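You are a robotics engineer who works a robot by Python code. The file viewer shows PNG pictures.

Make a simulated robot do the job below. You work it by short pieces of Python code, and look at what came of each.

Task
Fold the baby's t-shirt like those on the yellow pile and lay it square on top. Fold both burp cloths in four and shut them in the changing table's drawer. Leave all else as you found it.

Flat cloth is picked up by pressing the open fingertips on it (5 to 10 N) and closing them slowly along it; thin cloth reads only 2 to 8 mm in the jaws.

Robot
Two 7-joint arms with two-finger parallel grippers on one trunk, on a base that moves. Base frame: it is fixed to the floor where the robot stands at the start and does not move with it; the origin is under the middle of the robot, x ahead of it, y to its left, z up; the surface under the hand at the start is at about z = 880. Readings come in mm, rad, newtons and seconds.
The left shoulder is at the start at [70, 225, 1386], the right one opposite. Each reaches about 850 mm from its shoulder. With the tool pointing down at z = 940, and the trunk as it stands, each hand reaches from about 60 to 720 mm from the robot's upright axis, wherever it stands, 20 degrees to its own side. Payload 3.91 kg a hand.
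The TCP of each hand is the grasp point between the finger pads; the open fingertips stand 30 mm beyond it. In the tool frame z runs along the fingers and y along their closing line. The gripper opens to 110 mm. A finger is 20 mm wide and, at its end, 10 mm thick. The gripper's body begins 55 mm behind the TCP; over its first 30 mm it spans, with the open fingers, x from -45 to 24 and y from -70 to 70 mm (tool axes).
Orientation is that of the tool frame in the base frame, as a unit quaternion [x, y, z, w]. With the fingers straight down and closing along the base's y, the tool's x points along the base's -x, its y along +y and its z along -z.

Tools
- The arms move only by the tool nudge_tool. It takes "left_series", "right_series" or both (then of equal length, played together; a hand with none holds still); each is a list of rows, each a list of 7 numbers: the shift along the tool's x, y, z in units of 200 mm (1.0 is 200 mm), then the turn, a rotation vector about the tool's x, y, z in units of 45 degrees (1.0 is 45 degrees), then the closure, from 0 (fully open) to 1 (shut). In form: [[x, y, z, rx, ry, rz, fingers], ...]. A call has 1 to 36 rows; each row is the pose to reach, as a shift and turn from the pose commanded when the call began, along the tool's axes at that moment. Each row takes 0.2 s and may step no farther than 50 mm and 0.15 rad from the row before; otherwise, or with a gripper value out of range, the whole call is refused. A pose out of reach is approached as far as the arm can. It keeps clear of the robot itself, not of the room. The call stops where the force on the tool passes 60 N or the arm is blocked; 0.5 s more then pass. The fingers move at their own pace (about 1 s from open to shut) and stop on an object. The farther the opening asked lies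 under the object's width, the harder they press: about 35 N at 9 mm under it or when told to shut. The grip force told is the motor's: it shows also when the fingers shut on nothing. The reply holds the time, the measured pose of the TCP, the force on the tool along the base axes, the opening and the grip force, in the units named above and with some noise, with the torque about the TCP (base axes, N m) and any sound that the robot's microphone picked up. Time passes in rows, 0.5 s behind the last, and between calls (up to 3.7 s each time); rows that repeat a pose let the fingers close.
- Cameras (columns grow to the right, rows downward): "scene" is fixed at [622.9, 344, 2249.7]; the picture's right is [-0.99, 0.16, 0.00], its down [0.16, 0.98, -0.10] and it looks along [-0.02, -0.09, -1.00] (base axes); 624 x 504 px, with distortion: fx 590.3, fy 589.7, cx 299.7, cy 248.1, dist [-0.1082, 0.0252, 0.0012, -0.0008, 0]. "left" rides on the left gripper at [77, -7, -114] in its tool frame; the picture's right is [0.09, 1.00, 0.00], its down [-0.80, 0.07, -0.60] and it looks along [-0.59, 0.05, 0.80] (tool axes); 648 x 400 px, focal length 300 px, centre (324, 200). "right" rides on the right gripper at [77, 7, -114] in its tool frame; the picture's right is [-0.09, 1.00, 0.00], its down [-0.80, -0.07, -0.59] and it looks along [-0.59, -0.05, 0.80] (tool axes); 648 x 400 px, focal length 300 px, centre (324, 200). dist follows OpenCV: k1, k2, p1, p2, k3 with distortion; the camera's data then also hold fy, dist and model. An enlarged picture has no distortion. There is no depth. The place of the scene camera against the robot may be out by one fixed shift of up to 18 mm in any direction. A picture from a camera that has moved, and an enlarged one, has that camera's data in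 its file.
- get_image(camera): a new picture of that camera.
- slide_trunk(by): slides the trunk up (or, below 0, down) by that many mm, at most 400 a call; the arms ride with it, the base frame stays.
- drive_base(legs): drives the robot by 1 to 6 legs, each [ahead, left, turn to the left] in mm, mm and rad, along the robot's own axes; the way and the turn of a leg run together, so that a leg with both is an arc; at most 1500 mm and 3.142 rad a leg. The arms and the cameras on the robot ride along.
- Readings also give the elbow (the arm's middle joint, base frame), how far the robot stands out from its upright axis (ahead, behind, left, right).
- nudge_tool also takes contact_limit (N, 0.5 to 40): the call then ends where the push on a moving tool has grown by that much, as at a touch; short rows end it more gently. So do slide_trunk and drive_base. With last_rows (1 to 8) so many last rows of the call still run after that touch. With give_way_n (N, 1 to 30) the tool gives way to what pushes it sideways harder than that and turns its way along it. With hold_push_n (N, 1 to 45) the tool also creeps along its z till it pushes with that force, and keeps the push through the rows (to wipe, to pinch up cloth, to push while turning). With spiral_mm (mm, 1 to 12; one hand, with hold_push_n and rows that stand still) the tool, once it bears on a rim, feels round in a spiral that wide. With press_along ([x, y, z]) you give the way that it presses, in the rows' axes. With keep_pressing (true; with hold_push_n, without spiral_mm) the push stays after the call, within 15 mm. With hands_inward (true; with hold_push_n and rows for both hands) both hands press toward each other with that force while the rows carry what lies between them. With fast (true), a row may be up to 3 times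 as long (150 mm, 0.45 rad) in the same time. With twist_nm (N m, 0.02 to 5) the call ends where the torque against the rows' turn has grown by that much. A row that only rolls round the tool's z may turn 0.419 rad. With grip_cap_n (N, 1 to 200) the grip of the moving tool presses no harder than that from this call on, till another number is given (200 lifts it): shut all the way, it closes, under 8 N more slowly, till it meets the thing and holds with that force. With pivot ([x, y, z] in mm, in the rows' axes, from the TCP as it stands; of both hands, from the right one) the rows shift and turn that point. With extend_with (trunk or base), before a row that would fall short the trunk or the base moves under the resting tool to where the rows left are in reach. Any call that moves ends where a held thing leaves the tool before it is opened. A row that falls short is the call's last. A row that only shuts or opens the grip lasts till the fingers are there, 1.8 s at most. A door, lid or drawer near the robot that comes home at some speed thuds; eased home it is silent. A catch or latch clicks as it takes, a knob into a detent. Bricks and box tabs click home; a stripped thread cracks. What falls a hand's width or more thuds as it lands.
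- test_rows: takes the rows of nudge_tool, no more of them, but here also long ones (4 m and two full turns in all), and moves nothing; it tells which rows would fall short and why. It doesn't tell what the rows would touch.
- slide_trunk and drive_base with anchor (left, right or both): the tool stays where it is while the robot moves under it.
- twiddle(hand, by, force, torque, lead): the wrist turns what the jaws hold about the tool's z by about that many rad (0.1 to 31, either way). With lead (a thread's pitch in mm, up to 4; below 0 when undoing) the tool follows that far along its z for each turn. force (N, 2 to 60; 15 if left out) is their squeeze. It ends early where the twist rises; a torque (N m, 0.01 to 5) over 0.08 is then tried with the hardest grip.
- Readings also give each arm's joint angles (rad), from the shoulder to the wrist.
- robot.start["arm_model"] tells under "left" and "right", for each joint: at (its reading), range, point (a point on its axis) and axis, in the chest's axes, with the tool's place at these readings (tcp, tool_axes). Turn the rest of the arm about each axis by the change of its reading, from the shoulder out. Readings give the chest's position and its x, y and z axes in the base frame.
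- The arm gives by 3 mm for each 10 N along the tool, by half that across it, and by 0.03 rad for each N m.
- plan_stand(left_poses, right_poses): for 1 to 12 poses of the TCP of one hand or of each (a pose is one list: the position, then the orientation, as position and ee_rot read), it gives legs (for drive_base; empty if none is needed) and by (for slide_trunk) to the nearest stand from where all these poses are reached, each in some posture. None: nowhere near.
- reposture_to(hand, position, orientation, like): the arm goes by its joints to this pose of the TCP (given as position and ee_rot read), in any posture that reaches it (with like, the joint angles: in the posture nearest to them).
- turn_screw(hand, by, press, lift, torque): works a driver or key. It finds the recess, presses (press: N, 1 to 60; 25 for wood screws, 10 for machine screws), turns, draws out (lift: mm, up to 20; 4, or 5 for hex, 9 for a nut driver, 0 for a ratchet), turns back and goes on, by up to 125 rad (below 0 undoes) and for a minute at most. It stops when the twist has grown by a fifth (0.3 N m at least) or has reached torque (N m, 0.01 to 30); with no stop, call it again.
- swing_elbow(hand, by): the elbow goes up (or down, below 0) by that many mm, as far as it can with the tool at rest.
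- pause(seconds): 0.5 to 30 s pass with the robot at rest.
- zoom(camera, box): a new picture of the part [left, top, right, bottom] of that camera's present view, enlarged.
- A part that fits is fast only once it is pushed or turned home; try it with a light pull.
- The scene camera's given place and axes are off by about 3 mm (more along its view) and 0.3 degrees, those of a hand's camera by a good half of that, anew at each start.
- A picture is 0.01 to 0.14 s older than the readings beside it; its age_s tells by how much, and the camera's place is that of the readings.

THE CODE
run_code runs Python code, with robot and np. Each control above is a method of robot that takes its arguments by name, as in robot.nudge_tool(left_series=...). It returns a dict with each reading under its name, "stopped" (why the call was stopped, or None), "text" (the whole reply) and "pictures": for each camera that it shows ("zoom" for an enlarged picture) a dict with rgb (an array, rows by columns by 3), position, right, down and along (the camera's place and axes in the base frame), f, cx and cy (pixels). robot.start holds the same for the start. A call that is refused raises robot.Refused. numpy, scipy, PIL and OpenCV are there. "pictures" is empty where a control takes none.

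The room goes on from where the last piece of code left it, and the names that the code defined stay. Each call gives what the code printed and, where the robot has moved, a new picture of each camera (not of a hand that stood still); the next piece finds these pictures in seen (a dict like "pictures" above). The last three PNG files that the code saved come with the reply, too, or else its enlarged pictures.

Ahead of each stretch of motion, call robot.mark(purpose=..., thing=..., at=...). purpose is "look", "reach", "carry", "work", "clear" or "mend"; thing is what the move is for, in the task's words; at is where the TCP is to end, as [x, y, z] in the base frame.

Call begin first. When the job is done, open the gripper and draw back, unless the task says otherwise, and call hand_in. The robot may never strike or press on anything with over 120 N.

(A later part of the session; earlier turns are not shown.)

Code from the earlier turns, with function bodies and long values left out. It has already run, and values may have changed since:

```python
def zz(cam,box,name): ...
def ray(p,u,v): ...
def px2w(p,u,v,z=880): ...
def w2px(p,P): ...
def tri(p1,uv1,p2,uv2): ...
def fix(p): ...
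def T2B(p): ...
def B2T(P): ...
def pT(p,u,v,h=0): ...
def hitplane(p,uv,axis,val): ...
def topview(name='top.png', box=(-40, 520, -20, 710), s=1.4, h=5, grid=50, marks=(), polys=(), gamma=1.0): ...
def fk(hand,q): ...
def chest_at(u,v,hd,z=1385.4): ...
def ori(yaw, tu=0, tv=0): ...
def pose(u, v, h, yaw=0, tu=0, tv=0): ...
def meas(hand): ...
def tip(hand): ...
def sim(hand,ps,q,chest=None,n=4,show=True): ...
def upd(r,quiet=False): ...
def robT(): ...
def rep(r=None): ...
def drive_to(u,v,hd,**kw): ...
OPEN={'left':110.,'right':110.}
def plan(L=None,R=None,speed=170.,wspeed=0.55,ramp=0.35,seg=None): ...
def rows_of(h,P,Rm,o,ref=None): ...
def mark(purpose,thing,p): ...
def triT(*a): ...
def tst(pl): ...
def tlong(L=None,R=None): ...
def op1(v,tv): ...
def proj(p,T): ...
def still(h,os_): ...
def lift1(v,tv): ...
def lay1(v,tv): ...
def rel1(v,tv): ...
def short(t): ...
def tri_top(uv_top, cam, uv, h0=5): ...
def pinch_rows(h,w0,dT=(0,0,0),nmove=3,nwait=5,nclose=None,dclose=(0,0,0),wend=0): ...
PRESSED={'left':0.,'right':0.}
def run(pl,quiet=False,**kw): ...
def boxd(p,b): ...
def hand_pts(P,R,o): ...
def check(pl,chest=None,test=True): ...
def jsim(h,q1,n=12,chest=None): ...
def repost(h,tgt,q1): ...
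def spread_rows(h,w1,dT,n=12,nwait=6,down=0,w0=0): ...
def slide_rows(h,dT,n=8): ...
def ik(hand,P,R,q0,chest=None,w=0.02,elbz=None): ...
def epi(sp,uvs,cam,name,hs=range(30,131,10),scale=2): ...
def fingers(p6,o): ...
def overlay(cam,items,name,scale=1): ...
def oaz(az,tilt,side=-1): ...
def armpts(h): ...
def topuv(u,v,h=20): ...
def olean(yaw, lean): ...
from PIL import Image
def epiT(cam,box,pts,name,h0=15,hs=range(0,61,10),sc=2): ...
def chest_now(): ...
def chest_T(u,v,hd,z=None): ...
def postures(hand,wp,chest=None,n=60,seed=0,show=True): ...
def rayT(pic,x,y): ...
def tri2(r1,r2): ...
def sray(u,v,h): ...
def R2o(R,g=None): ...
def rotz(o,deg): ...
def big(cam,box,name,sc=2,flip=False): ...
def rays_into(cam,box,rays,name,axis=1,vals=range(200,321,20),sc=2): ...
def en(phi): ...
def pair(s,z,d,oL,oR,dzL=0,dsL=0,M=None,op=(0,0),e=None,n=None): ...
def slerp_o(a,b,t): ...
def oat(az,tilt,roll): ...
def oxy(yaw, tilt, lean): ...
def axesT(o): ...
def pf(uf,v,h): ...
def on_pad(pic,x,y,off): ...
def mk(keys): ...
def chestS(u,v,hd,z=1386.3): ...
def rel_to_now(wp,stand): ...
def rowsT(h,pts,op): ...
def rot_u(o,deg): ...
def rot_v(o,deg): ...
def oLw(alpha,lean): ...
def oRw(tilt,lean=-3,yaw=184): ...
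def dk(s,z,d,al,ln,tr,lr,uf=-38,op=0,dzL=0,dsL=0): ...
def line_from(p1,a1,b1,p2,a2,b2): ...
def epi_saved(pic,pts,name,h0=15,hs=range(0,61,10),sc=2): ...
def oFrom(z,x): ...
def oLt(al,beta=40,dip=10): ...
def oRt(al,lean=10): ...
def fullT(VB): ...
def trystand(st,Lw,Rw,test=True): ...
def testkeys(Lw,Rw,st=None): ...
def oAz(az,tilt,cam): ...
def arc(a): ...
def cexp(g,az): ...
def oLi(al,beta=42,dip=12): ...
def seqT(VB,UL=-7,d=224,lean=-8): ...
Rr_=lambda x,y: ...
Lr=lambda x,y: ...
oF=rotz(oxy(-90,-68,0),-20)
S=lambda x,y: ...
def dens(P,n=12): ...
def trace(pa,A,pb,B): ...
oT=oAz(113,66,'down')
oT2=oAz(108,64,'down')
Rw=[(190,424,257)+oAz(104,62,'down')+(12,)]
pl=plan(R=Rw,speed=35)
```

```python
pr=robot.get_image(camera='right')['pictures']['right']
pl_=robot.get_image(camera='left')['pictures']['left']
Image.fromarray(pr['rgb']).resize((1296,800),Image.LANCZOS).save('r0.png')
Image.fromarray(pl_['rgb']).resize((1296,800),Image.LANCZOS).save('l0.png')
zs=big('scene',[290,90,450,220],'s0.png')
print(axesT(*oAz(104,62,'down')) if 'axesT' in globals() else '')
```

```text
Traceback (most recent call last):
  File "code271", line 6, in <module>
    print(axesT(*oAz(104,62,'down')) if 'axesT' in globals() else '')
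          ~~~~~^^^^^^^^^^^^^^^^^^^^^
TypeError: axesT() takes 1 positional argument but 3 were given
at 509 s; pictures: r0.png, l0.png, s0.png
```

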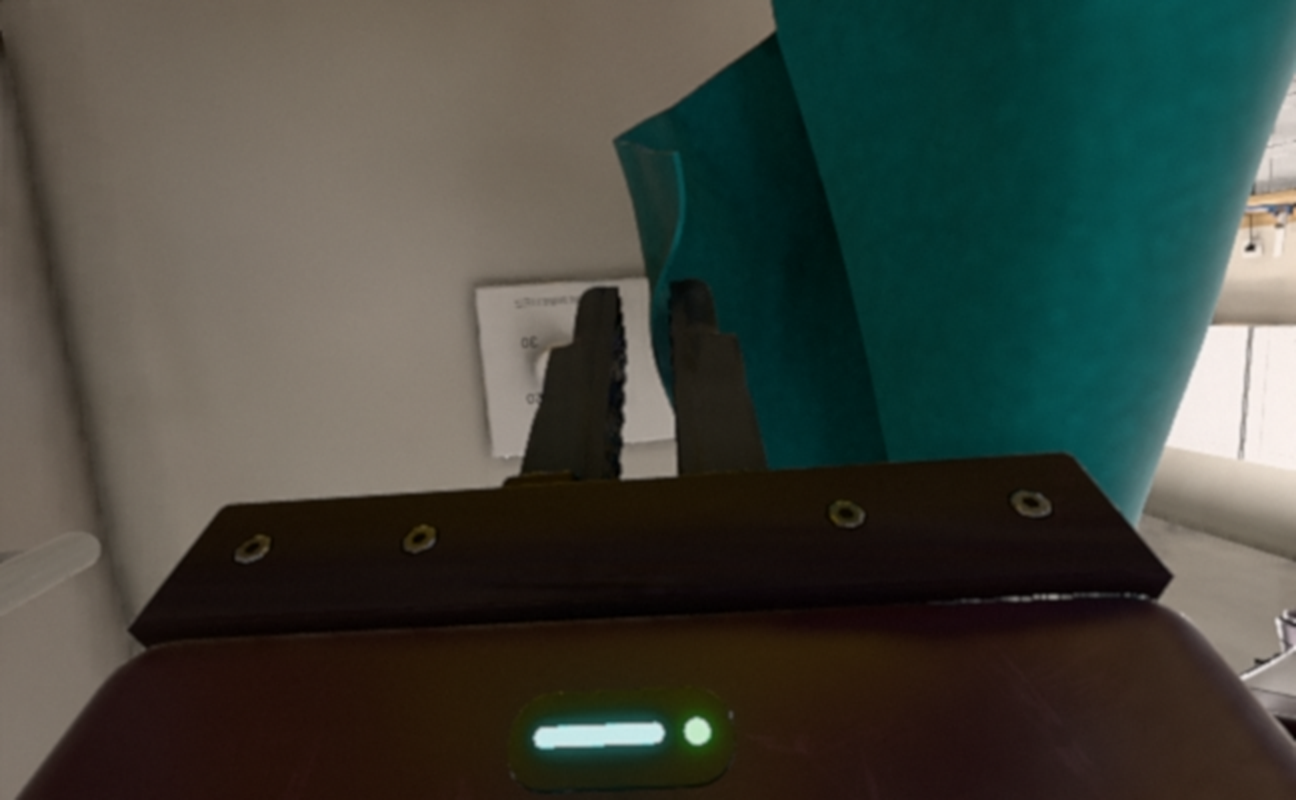

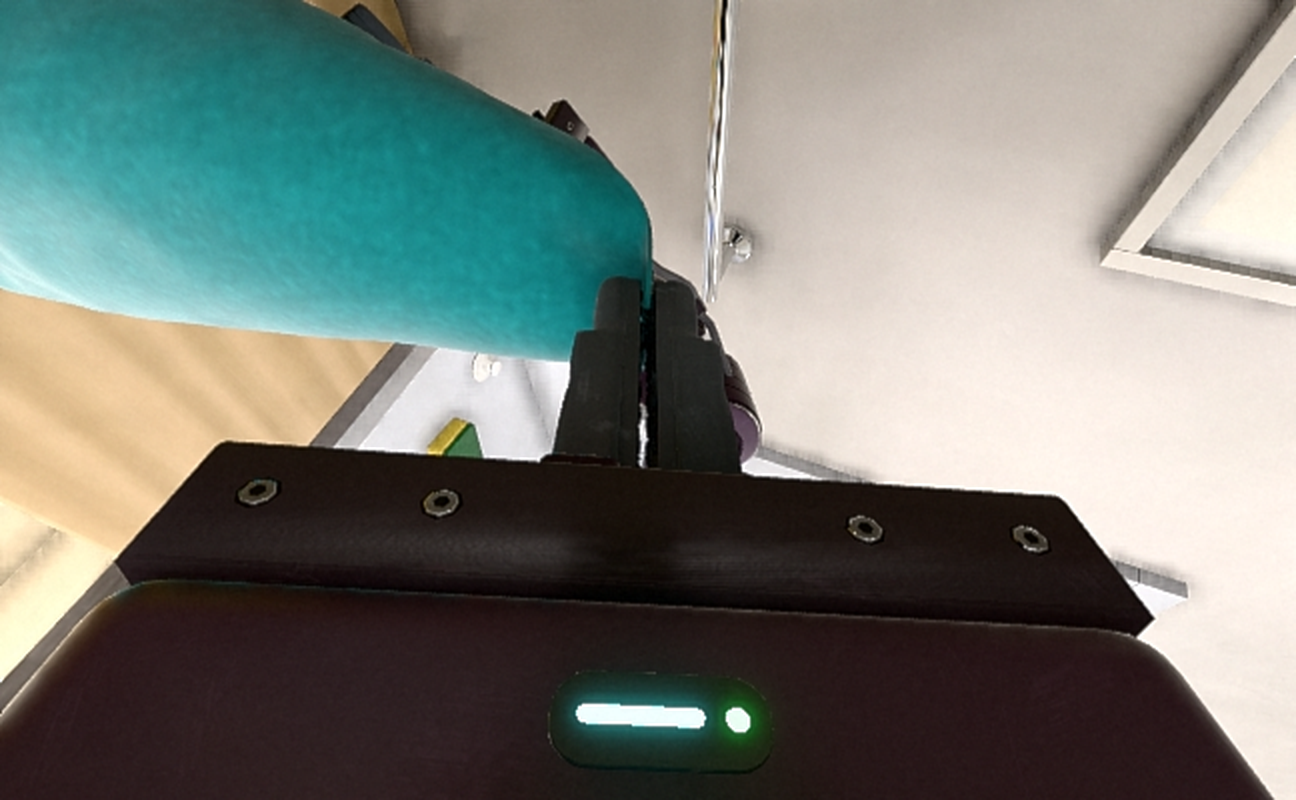

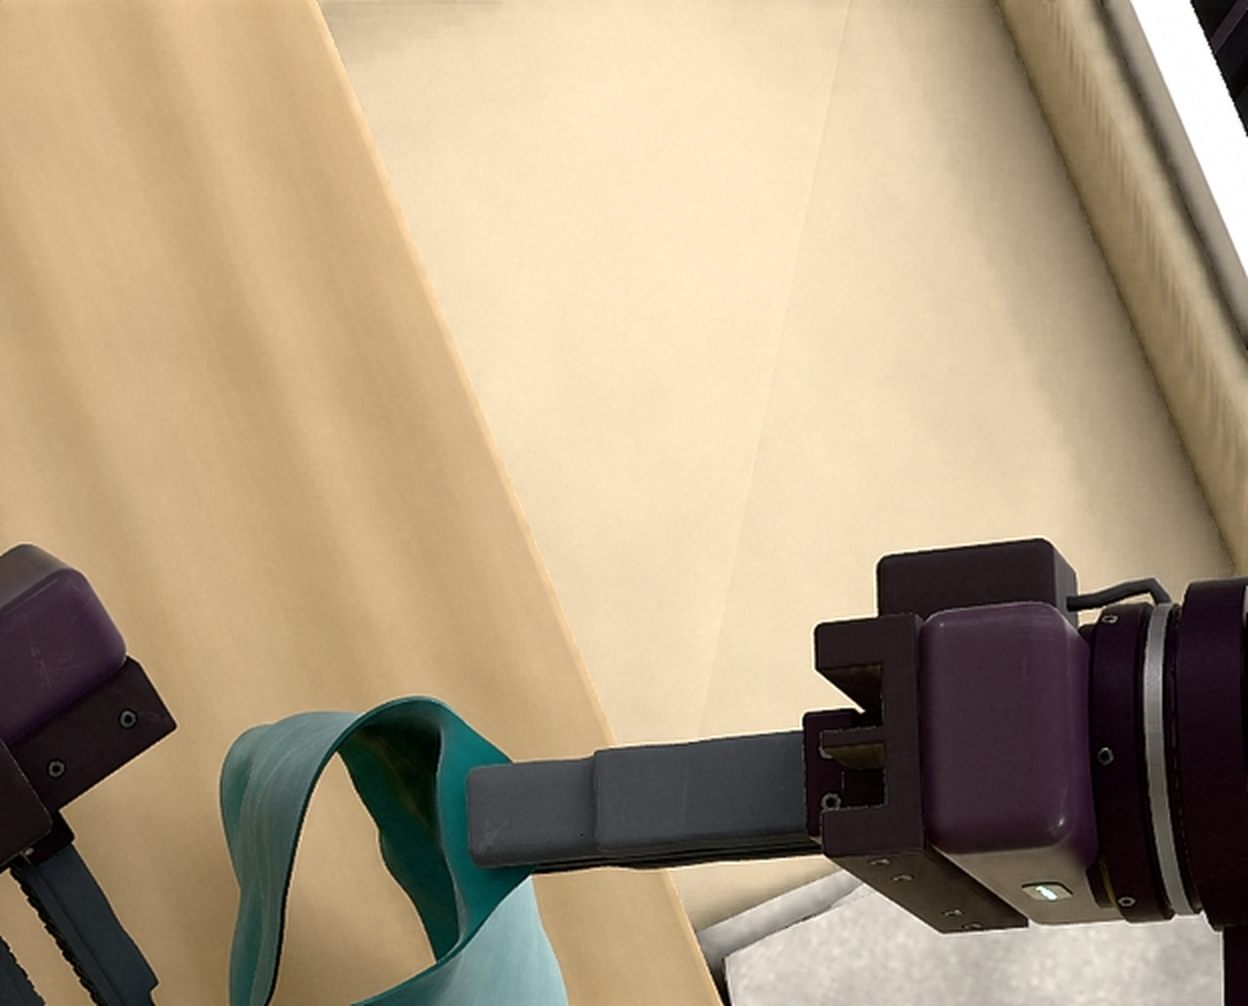

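```python
zs=big('scene',[260,170,380,270],'s0.png')
zr=big('right',[270,20,400,220],'r1.png')
print(zs['rgb'].shape, zr['rgb'].shape)
P,R=meas('right'); z0=B2T(np.zeros(3))
AX=np.array([B2T(R[:,i])-z0 for i in range(3)]); print(AX.round(2), tip('right'))
```

```text
(503, 624, 3) (400, 648, 3)
[[ 0.12 -0.46 -0.88]
 [-0.97 -0.24 -0.  ]
 [-0.21  0.86 -0.47]] [189.96 424.42 257.16]
at 509 s; pictures: s0.png, r1.png
```

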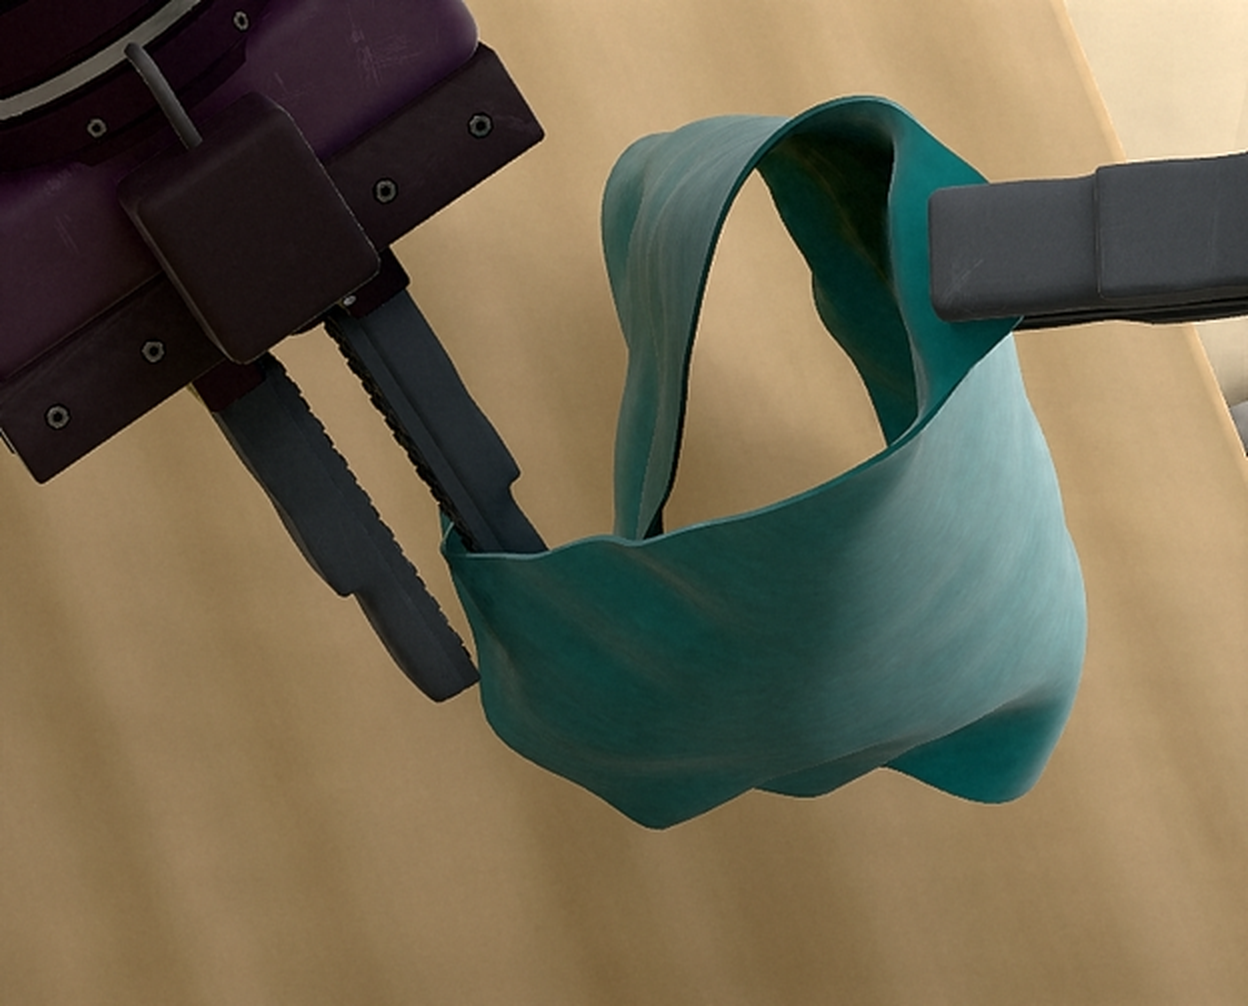

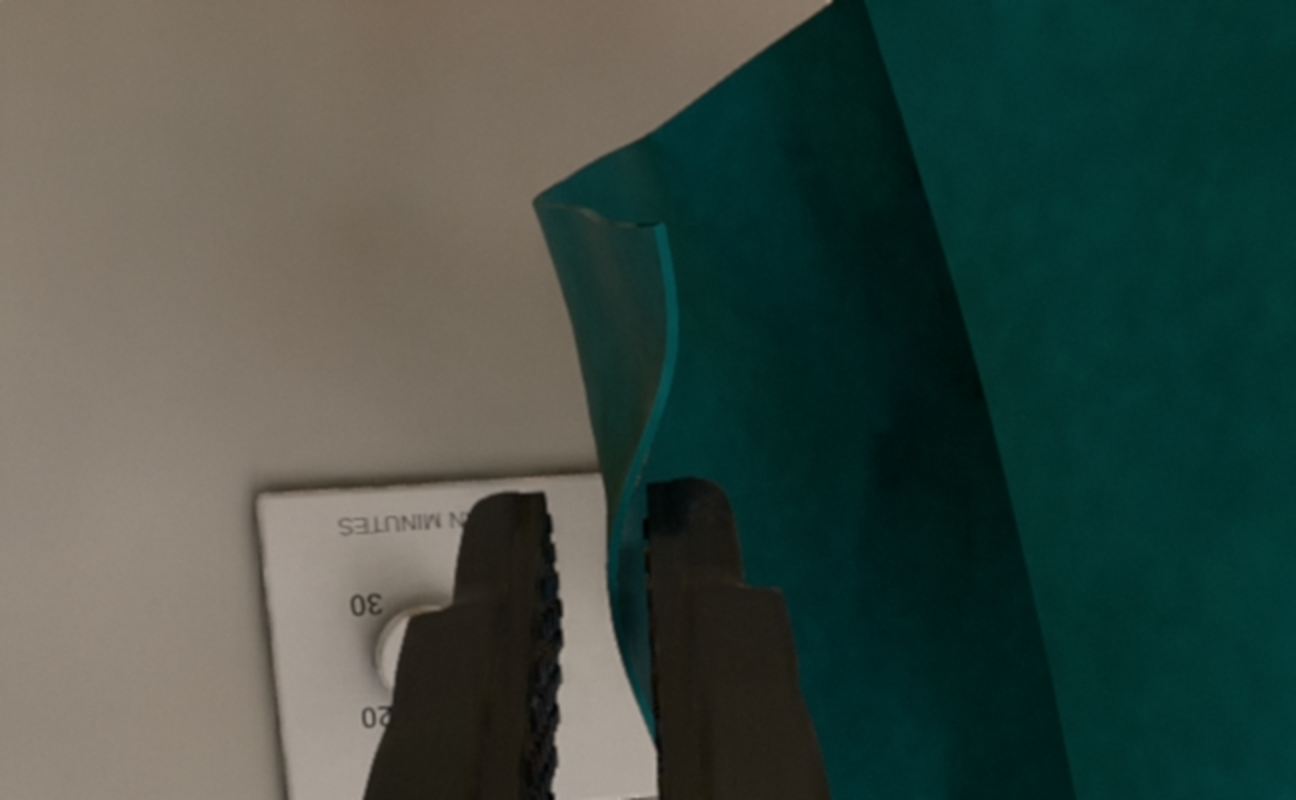

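```python
r1=rayT(zr,660/2,226/2)
for px in [(443,512),(443,548),(455,556)]:
    X,e=tri2(r1,rayT(zs,px[0]/2,px[1]/2)); print(px,X.round(1),round(e,1),'tool',(AX@(X-tip('right'))).round(1))
# ray in tool frame
c,d=r1; ct=AX@(c-tip('right')); dt=AX@d
for z in (-30,-20,-10,0): t=(z-ct[2])/dt[2]; print(z,(ct+dt*t).round(1))
r2=rayT(zr,535/2,203/2); c,d=r2; ct=AX@(c-tip('right')); dt=AX@d
for z in (-10,0,10,20,30): t=(z-ct[2])/dt[2]; print('bend',z,(ct+dt*t).round(1))
zs2=big('scene',[290,210,320,250],'s1.png')
print(np.linalg.norm(tip('left')-tip('right')))
```

```text
(443, 512) [189.  393.4 223.2] 2.0 tool [ 44.    8.6 -10.4]
(443, 548) [189.5 399.3 221.7] 6.1 tool [42.7  6.7 -4.7]
(455, 556) [188.3 401.7 221.1] 5.0 tool [42.   7.3 -2.1]
-30 [ 48.9   9.2 -30. ]
-20 [ 46.3   9.4 -20. ]
-10 [ 43.8   9.6 -10. ]
0 [41.3  9.8  0. ]
bend -10 [ 47.3  -3.4 -10. ]
bend 0 [45.  -4.1  0. ]
bend 10 [42.7 -4.9 10. ]
bend 20 [40.4 -5.6 20. ]
bend 30 [38.1 -6.4 30. ]
187.164383743395
at 509 s; pictures: s1.png
```

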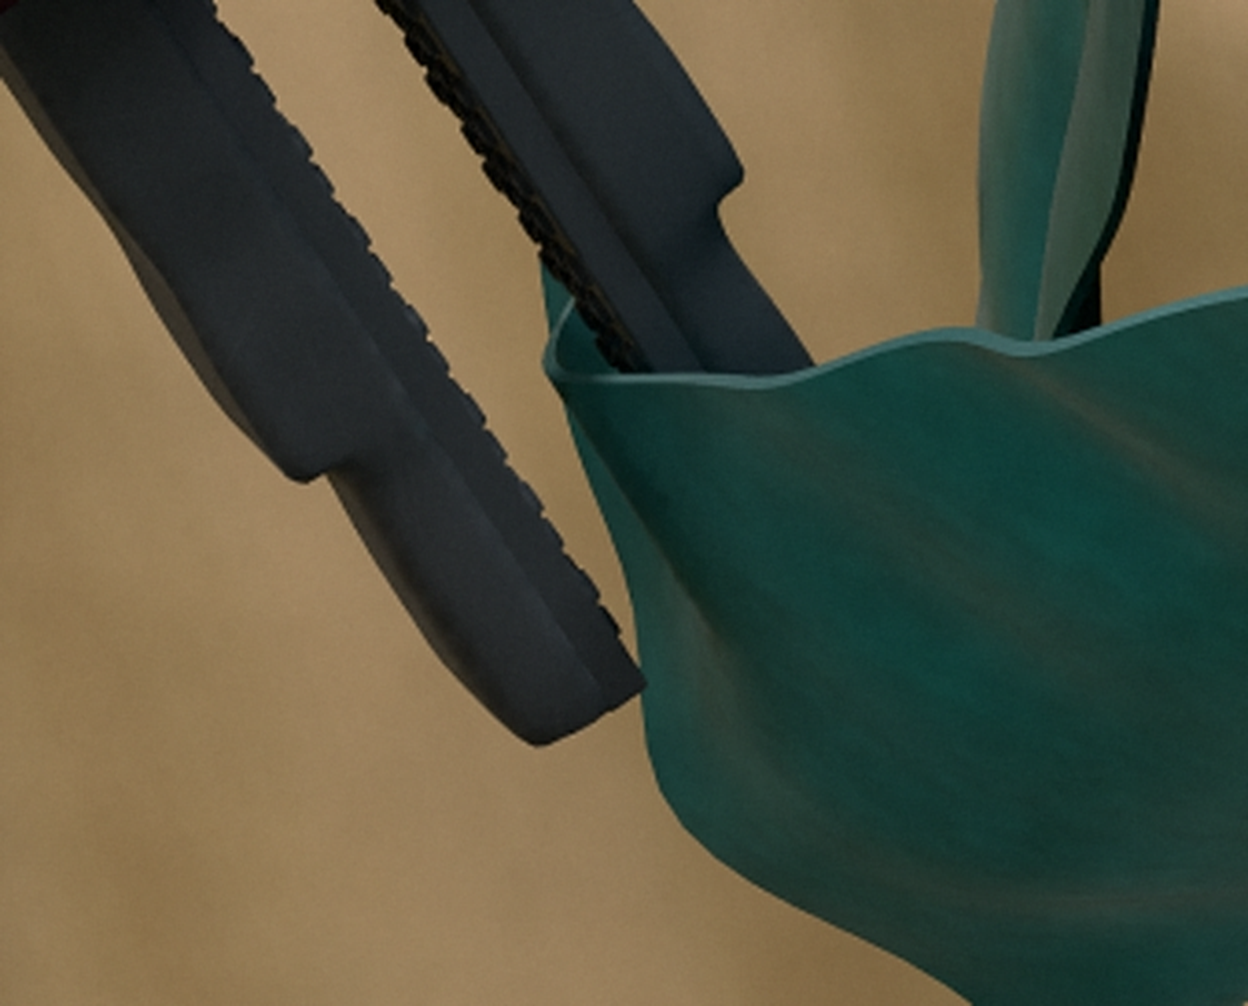

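```python
poly=np.array([(660,226),(670,270),(673,310),(668,370),(645,440),(622,510),(611,570),(618,650),(645,720),(658,750)])/2
dense=np.concatenate([np.linspace(a,b,15,endpoint=False) for a,b in zip(poly[:-1],poly[1:])])
for px in [(577,298),(558,325),(547,358),(560,378),(620,380),(541,262)]:
    rs=rayT(zs2,px[0]/2,px[1]/2); res=[]
    for p in dense:
        X,e=tri2(rs,rayT(zr,*p)); res.append((e,p*2,AX@(X-tip('right'))))
    es=np.array([a[0] for a in res])
    idx=[i for i in range(len(es)) if (i==0 or es[i]<es[i-1]) and (i==len(es)-1 or es[i]<=es[i+1])]
    print(px,[(round(res[i][0],1),res[i][1].round(),res[i][2].round(1)) for i in idx])
```

```text
(577, 298) [(np.float64(1.5), array([660., 226.]), array([43.2,  8.9, -7.5])), (np.float64(0.1), array([643., 445.]), array([ 21.9,   6.2, -16. ])), (np.float64(0.1), array([638., 701.]), array([ -5.8,   3.4, -27. ]))]
(558, 325) [(np.float64(3.9), array([660., 226.]), array([43.1,  7.7, -6.6])), (np.float64(0.0), array([621., 514.]), array([ 14.5,   3.1, -18. ])), (np.float64(0.0), array([620., 655.]), array([ -0.9,   1.6, -24.1]))]
(547, 358) [(np.float64(6.1), array([660., 226.]), array([42.8,  6.7, -5. ])), (np.float64(0.9), array([611., 570.]), array([  7.8,   0.8, -18.9]))]
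(560, 378) [(np.float64(6.2), array([660., 226.]), array([42.3,  6.7, -3.1])), (np.float64(0.9), array([611., 570.]), array([  6.9,   0.8, -17.3]))]
(620, 380) [(np.float64(2.4), array([660., 226.]), array([41.5,  8.6, -0.4])), (np.float64(0.1), array([636., 468.]), array([ 16.6,   5. , -10.5])), (np.float64(0.0), array([632., 687.]), array([ -8.2,   2.6, -20.6]))]
(541, 262) [(np.float64(2.2), array([660., 226.]), array([ 44.2,   8.5, -11.3])), (np.float64(0.0), array([636., 468.]), array([ 21.2,   5.2, -20.4])), (np.float64(0.1), array([632., 687.]), array([ -2. ,   3. , -29.5]))]
at 509 s; pictures: none, as the robot has not moved
```

```python
oR=oAz(104,62,'down')
tp=tip('right')+31*AX[0]+3*AX[2]+1.0*AX[1]
wp=tuple(tp)+oR+(12,)
pl=plan(R=[wp],speed=45)
print(tp, np.linalg.norm(tp-tip('left')))
if check(pl):
    mark('reach','teal burp cloth, second corner',wp)
    r=run(pl)
    zr=big('right',[270,20,400,220],'r1.png')
    zs=big('scene',[260,170,380,270],'s0.png')
```

```text
[192.02 412.61 228.4 ] 213.75130130735988
right 6 rows; err [0. 0.] table 203 {} end elbow [103. -86. 368.] q [ 0.54  0.99 -0.55  1.58 -0.83  0.25  0.81]
between arms (183, 'hand', 'hand', 0)
every row is in reach
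  > right joints allow a turn about the tool's z of: [2.443, -4.189]
  > stops so far: 1
left tip [109.5 410.4 425.5] yaw -110 tu -66 tv 40 open 2.0 grip 34.8 F [ 1.1 -2.9  0.4] elb [-422.  585.  583.] q [ 1.87  0.55 -1.84  1.82 -0.22  0.02  0.23]
right tip [192.3 412.2 228.3] yaw 104 tu 25 tv -61 open 11.3 grip 0.0 F [ 0.1  2.8 -0.8] elb [ 98. -89. 370.] q [ 0.53  1.   -0.54  1.58 -0.83  0.26  0.81]
t 510.2 robot [-368.9   96.9   48.2] chest z 1386.9
at 510 s; pictures: scene, right, r1.png, s0.png
```

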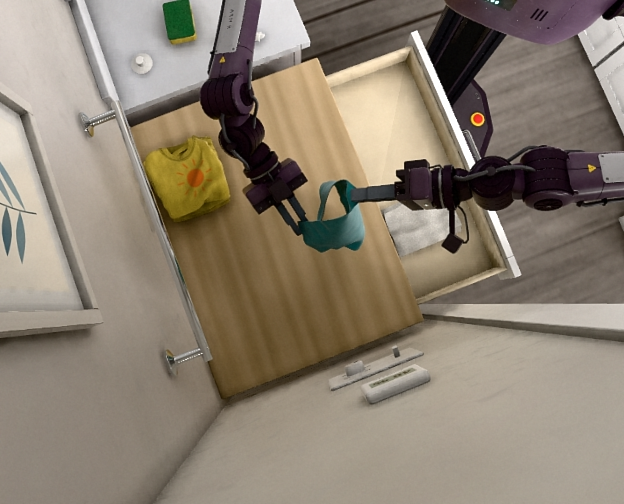

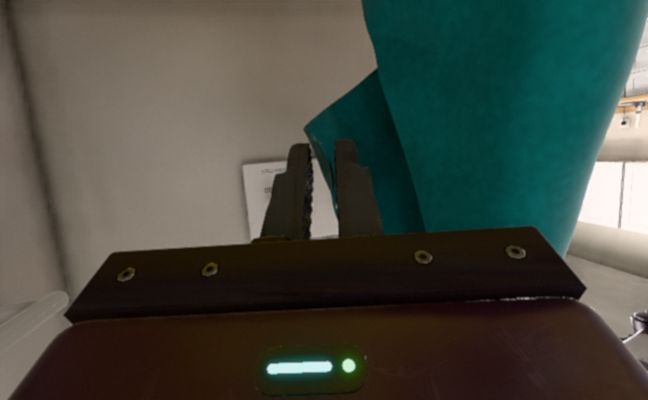

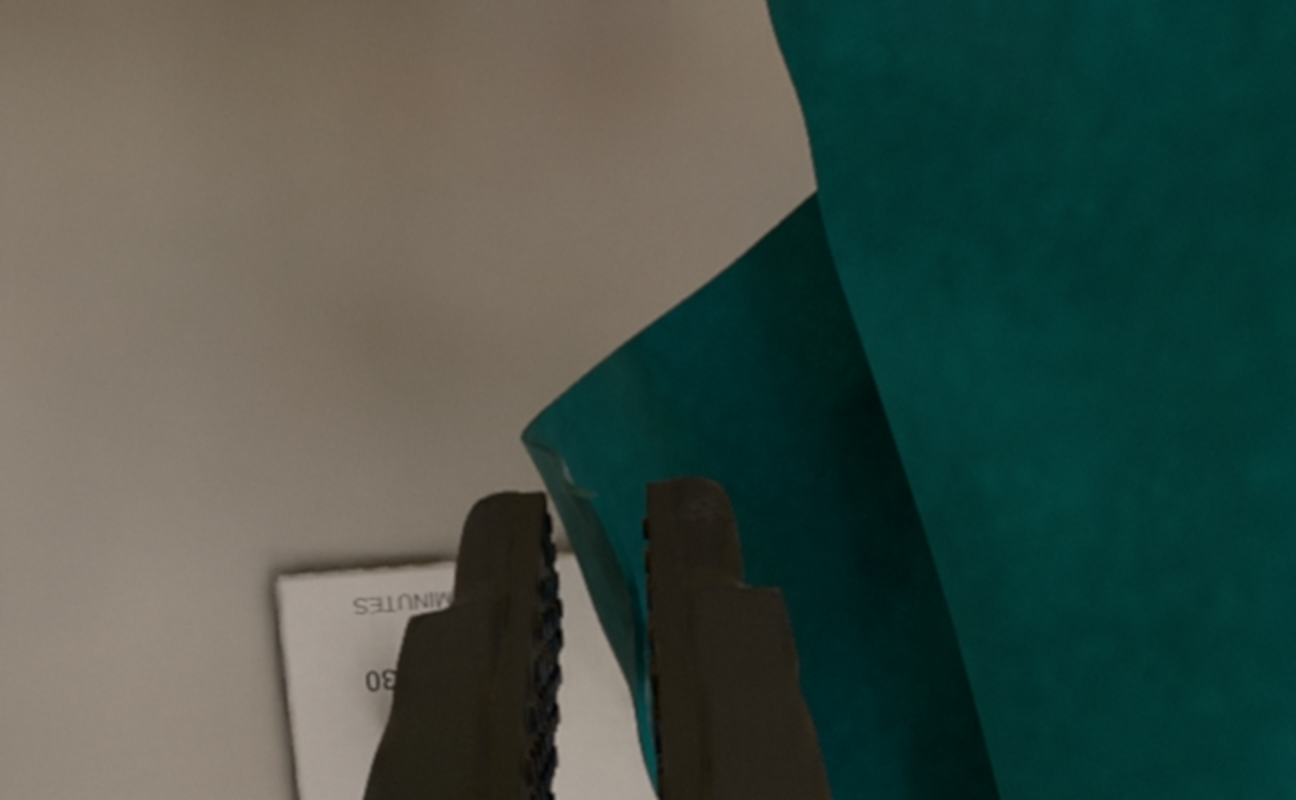

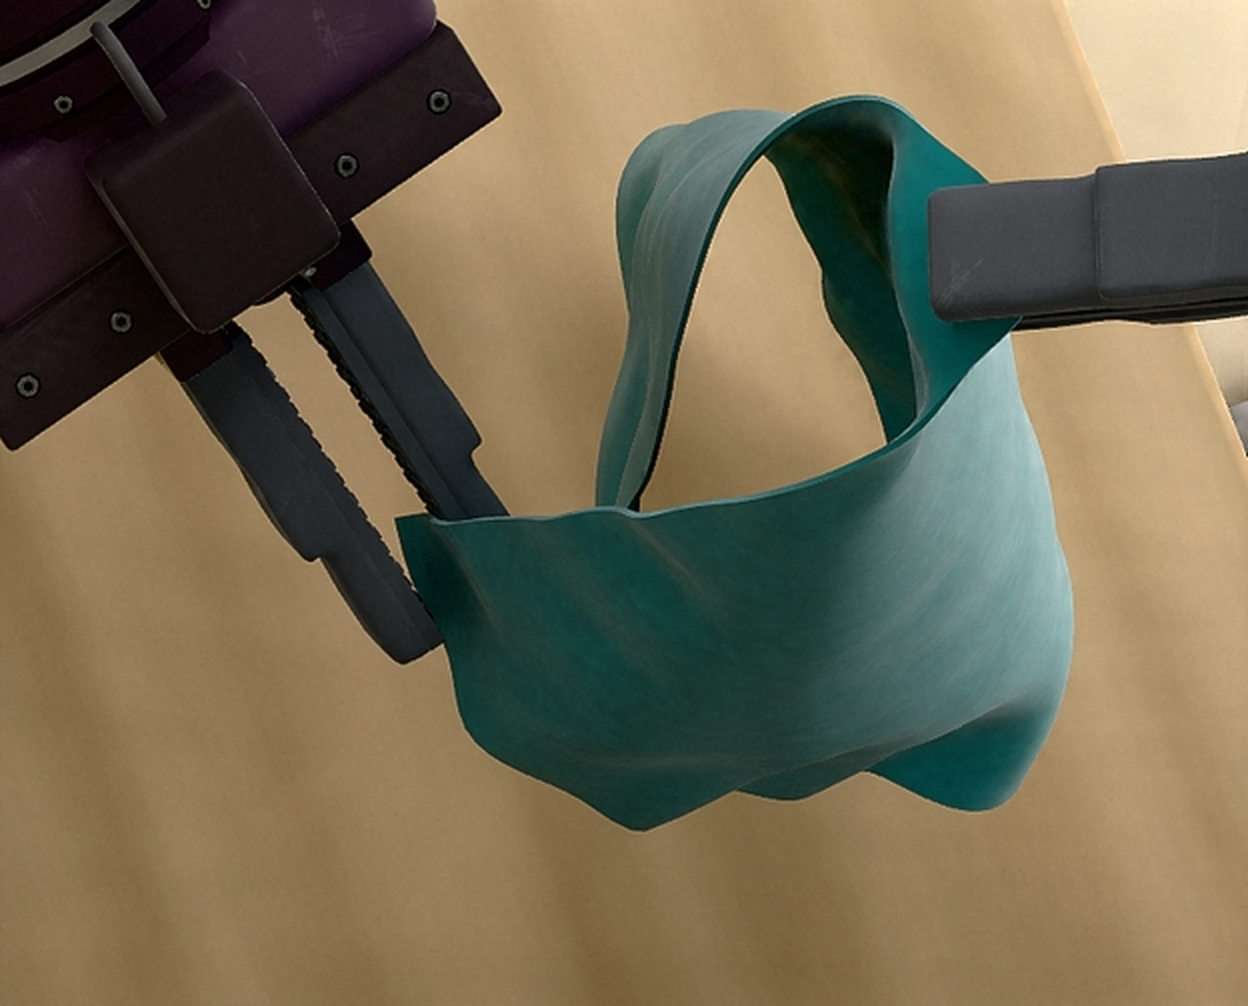

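```python
P,R=meas('right'); z0=B2T(np.zeros(3))
AX=np.array([B2T(R[:,i])-z0 for i in range(3)])
zr2=big('right',[300,100,350,180],'r2.png')
X,e=tri2(rayT(zr,592/2,495/2),rayT(zs,397/2,517/2)); print(X.round(1),round(e,1),'tool',(AX@(X-tip('right'))).round(1), np.linalg.norm(X-tip('left')))
```

```text
[198.2 391.  221.5] 1.0 tool [ 16.3  -0.6 -16.3] 223.3229763342514
at 510 s; pictures: r2.png
```

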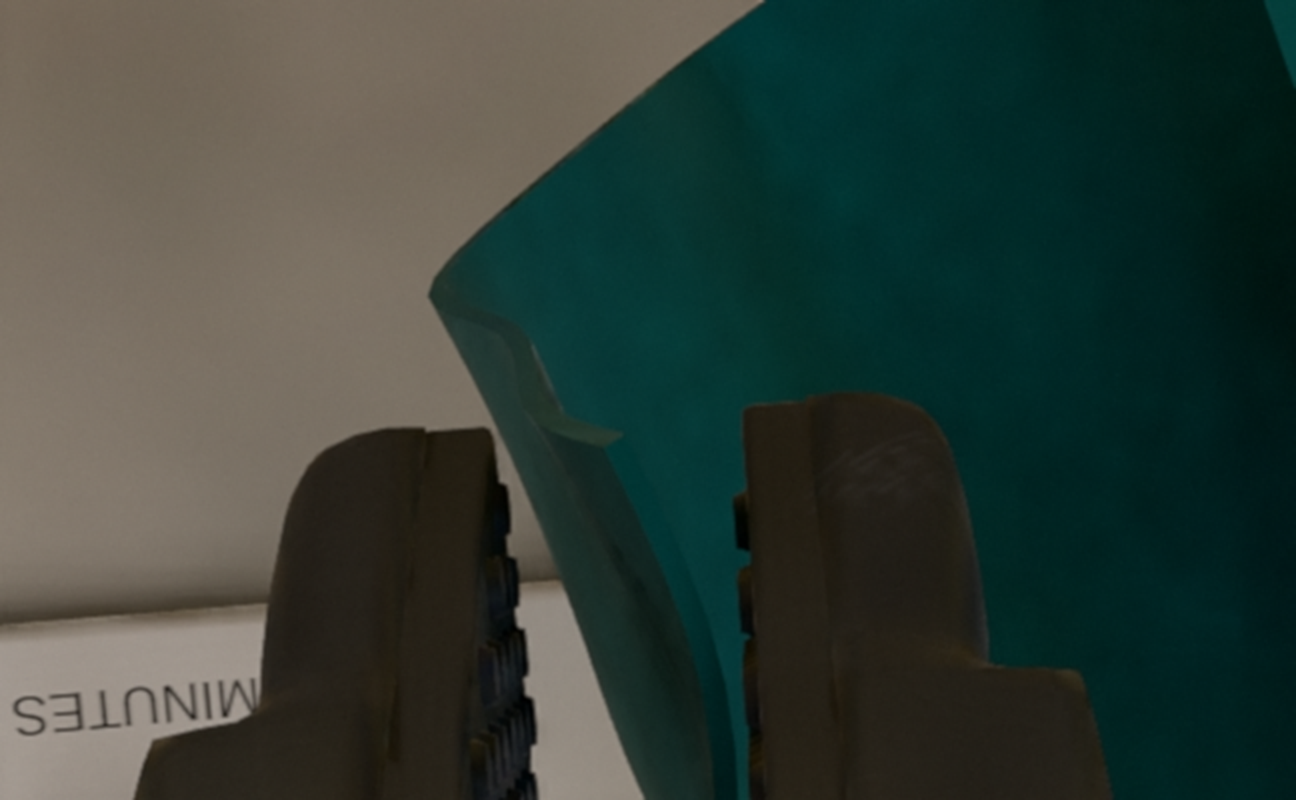

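```python
mark('reach','teal burp cloth, second corner',tuple(tip('right'))+oR)
r=robot.nudge_tool(right_series=[[1/200,0,2/200,0,0,0,1-11/110],[1/200,0,2/200,0,0,0,1.0]]); upd(r); OPEN['right']=0
zr=big('right',[270,20,400,220],'r1.png')
zs=big('scene',[260,170,380,270],'s0.png')
```

```text
> right joints allow a turn about the tool's z of: [2.443, -4.189]
  > stops so far: 1
left tip [109.5 410.5 425.5] yaw -110 tu -66 tv 40 open 2.0 grip 35.0 F [ 1.2 -3.1  0.5] elb [-422.  585.  583.] q [ 1.87  0.55 -1.84  1.82 -0.22  0.02  0.23]
right tip [191.5 414.1 226.7] yaw 104 tu 25 tv -61 open 2.0 grip 35.1 F [-0.1  2.7 -1.9] elb [ 98. -87. 369.] q [ 0.53  0.99 -0.55  1.58 -0.83  0.26  0.81]
t 511.5 robot [-368.9   96.9   48.2] chest z 1386.9
at 512 s; pictures: scene, right, r1.png, s0.png
```

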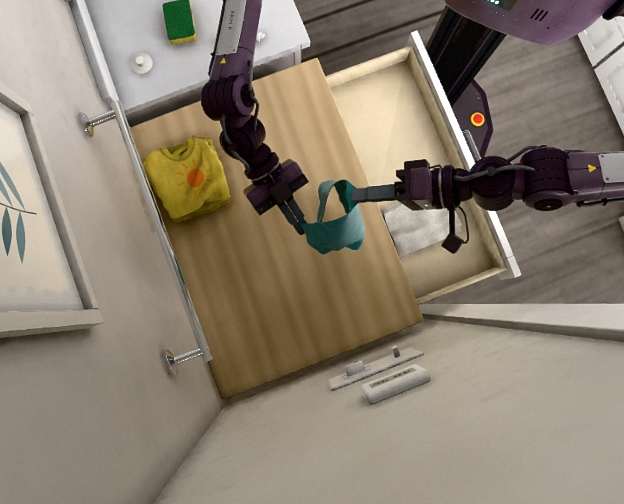

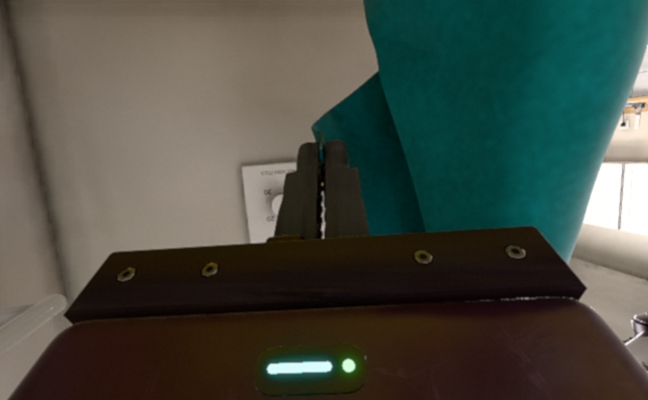

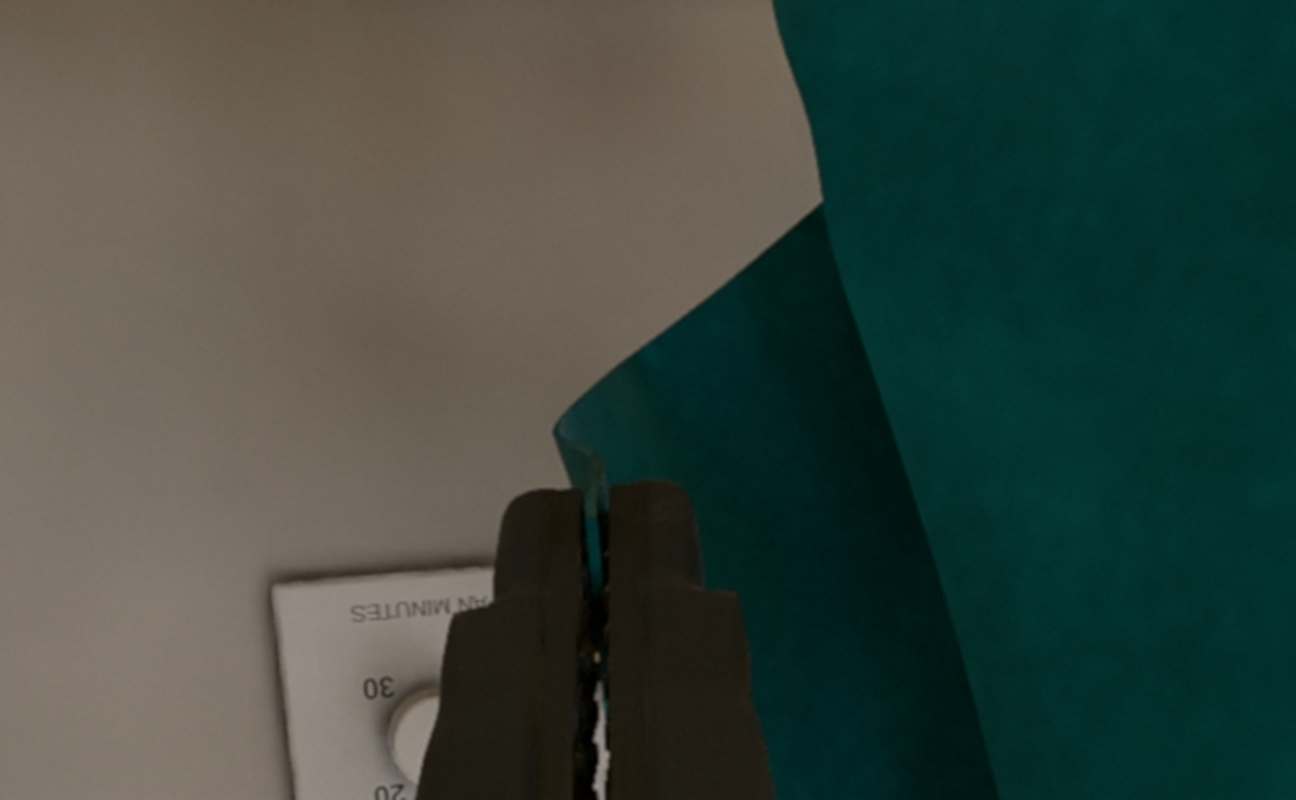

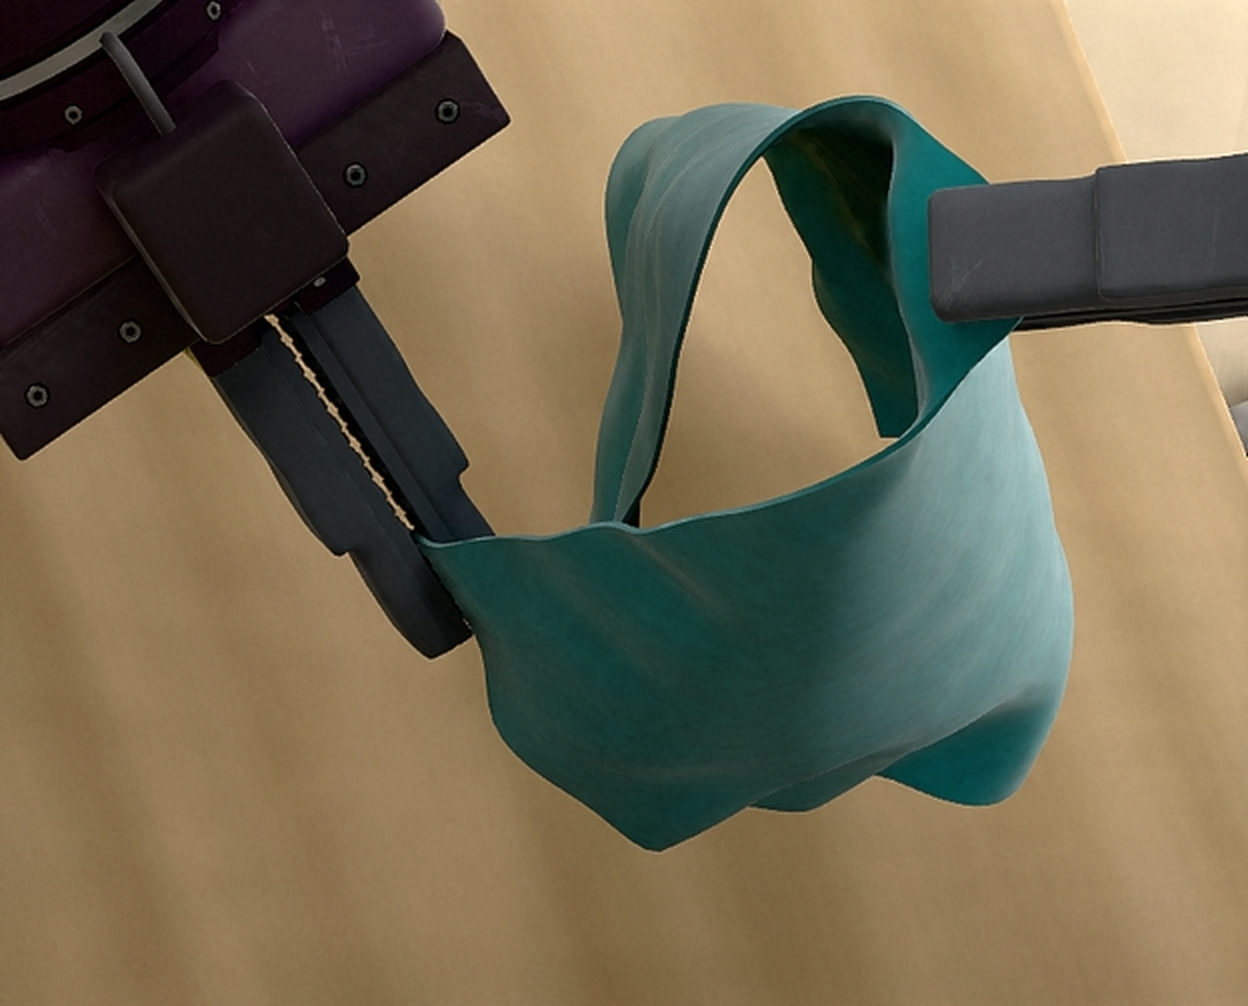

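```python
VB=345; D=221
oL0=oF; oR0=oR
oL1=oLi(74); oR1=oRt(44,-8)
print(axesT(oL0),axesT(oL1)); print(axesT(oR0),axesT(oR1))
def spread(VB,UL=-7,D=221,hend=378):
    ks=[(0.28,80,402,427,48,215),(0.6,35,375,418,24,216),(0.85,5,VB-5,398,8,219),(1,UL,VB-20,hend,0,D)]
    L=[];R=[]
    for t,u,v,h,ph,d in ks:
        L.append((u,v,h)+slerp_o(oL0,oL1,t)+(0,)); R.append((u+d*np.cos(np.radians(ph)),v,h-d*np.sin(np.radians(ph)))+slerp_o(oR0,oR1,t)+(0,))
    return L,R
L,R=spread(VB)
pl=plan(L=L,R=R,speed=130,wspeed=0.5); check(pl)
tl=np.array([B2T(p+30*r[:,2]) for p,r in zip(*pl['left'][:2])]); tr=np.array([B2T(p+30*r[:,2]) for p,r in zip(*pl['right'][:2])])
print(np.linalg.norm(tl-tr,axis=1).round(1))
L2,R2=seqT(VB,d=D)
pl2=plan(L=L+L2,R=R+R2,speed=250,wspeed=0.7); check(pl2,test=False)
print(testkeys(L+L2,R+R2))
```

```text
[array([ 0.34,  0.94, -0.  ]), array([ 0.35, -0.13,  0.93]), array([ 0.87, -0.32, -0.37])] [array([ 0.67, -0.2 ,  0.71]), array([-0.15, -0.98, -0.14]), array([ 0.73, -0.02, -0.69])]
[array([ 0.11, -0.46, -0.88]), array([-0.97, -0.24,  0.  ]), array([-0.21,  0.86, -0.47])] [array([ 0.99, -0.1 ,  0.1 ]), array([-0.  , -0.69, -0.72]), array([ 0.14,  0.71, -0.69])]
left 19 rows; err [0. 0.] table 405 {} end elbow [-405.  496.  726.] q [ 2.43  0.3  -2.    2.26 -0.58 -0.2  -0.6 ]
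right 19 rows; err [0. 0.] table 205 {} end elbow [ 112. -146.  483.] q [ 0.97  1.39 -0.64  2.01 -1.11  0.01 -0.09]
between arms (203, 'hand', 'wrist', 18)
every row is in reach
[215.1 215.1 215.2 215.4 215.4 214.8 213.8 213.1 213.1 214.  215.6 217.  217.6 217.9 218.5 219.5 220.3 220.8 221. ]
left 30 rows; err [0. 0.] table 405 {} end elbow [-264.  491.  426.] q [ 1.34 -0.08 -2.48  1.64 -0.15 -1.15 -1.56]
right 30 rows; err [0. 0.] table 33 {} end elbow [ 96. -85. 357.] q [ 0.54  0.99 -1.09  1.47 -0.3  -0.1  -0.67]
between arms (171, 'hand', 'wrist', 29)
every row is in reach
at 512 s; pictures: scene
```

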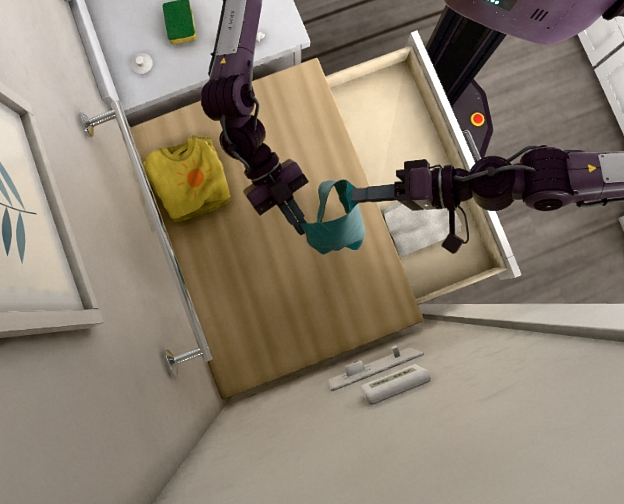

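```python
pl=plan(L=L,R=R,speed=120,wspeed=0.45,ramp=0.6)
mark('carry','teal burp cloth',L[-1])
r=run(pl)
```

```text
> left joints allow a turn about the tool's z of: [2.618, -3.84]
  > right joints allow a turn about the tool's z of: [3.142, -2.793]
  > stops so far: 1
left tip [ -7.1 325.2 377.8] yaw 163 tu -47 tv 2 open 2.0 grip 35.5 F [ 1.7 -0.3  1. ] elb [-409.  493.  728.] q [ 2.44  0.29 -2.01  2.26 -0.57 -0.21 -0.59]
right tip [213.8 325.  378.5] yaw 174 tu -12 tv -46 open 2.0 grip 35.1 F [-0.   2.5 -1.6] elb [ 106. -148.  486.] q [ 0.96  1.39 -0.64  2.01 -1.11  0.01 -0.08]
t 516.3 robot [-368.9   96.9   48.2] chest z 1387.6
at 516 s; pictures: scene, right, left
```

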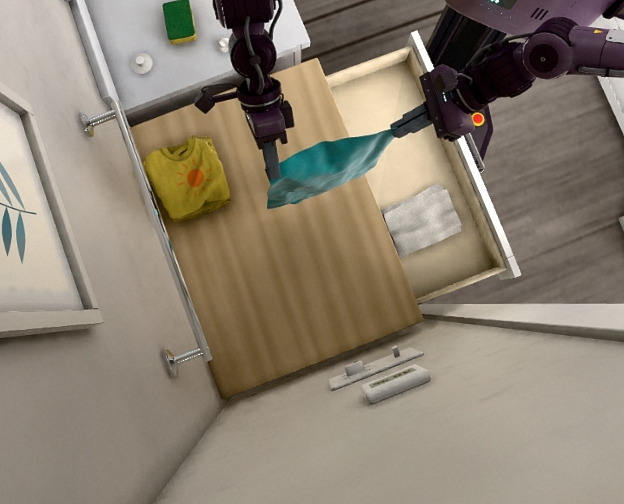

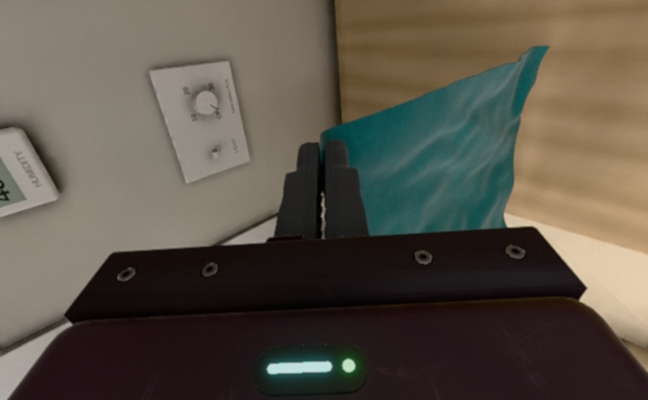

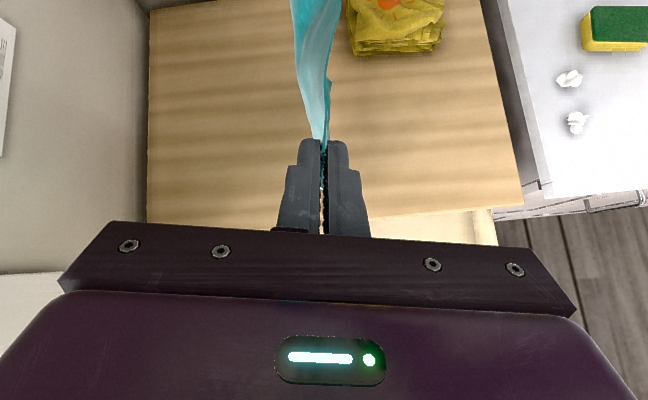

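```python
zs=big('scene',[250,100,410,230],'s0.png')
zr=big('right',[300,20,620,240],'r1.png')
zl=big('left',[240,0,400,200],'l1.png')
```

```text
at 517 s; pictures: s0.png, r1.png, l1.png
```

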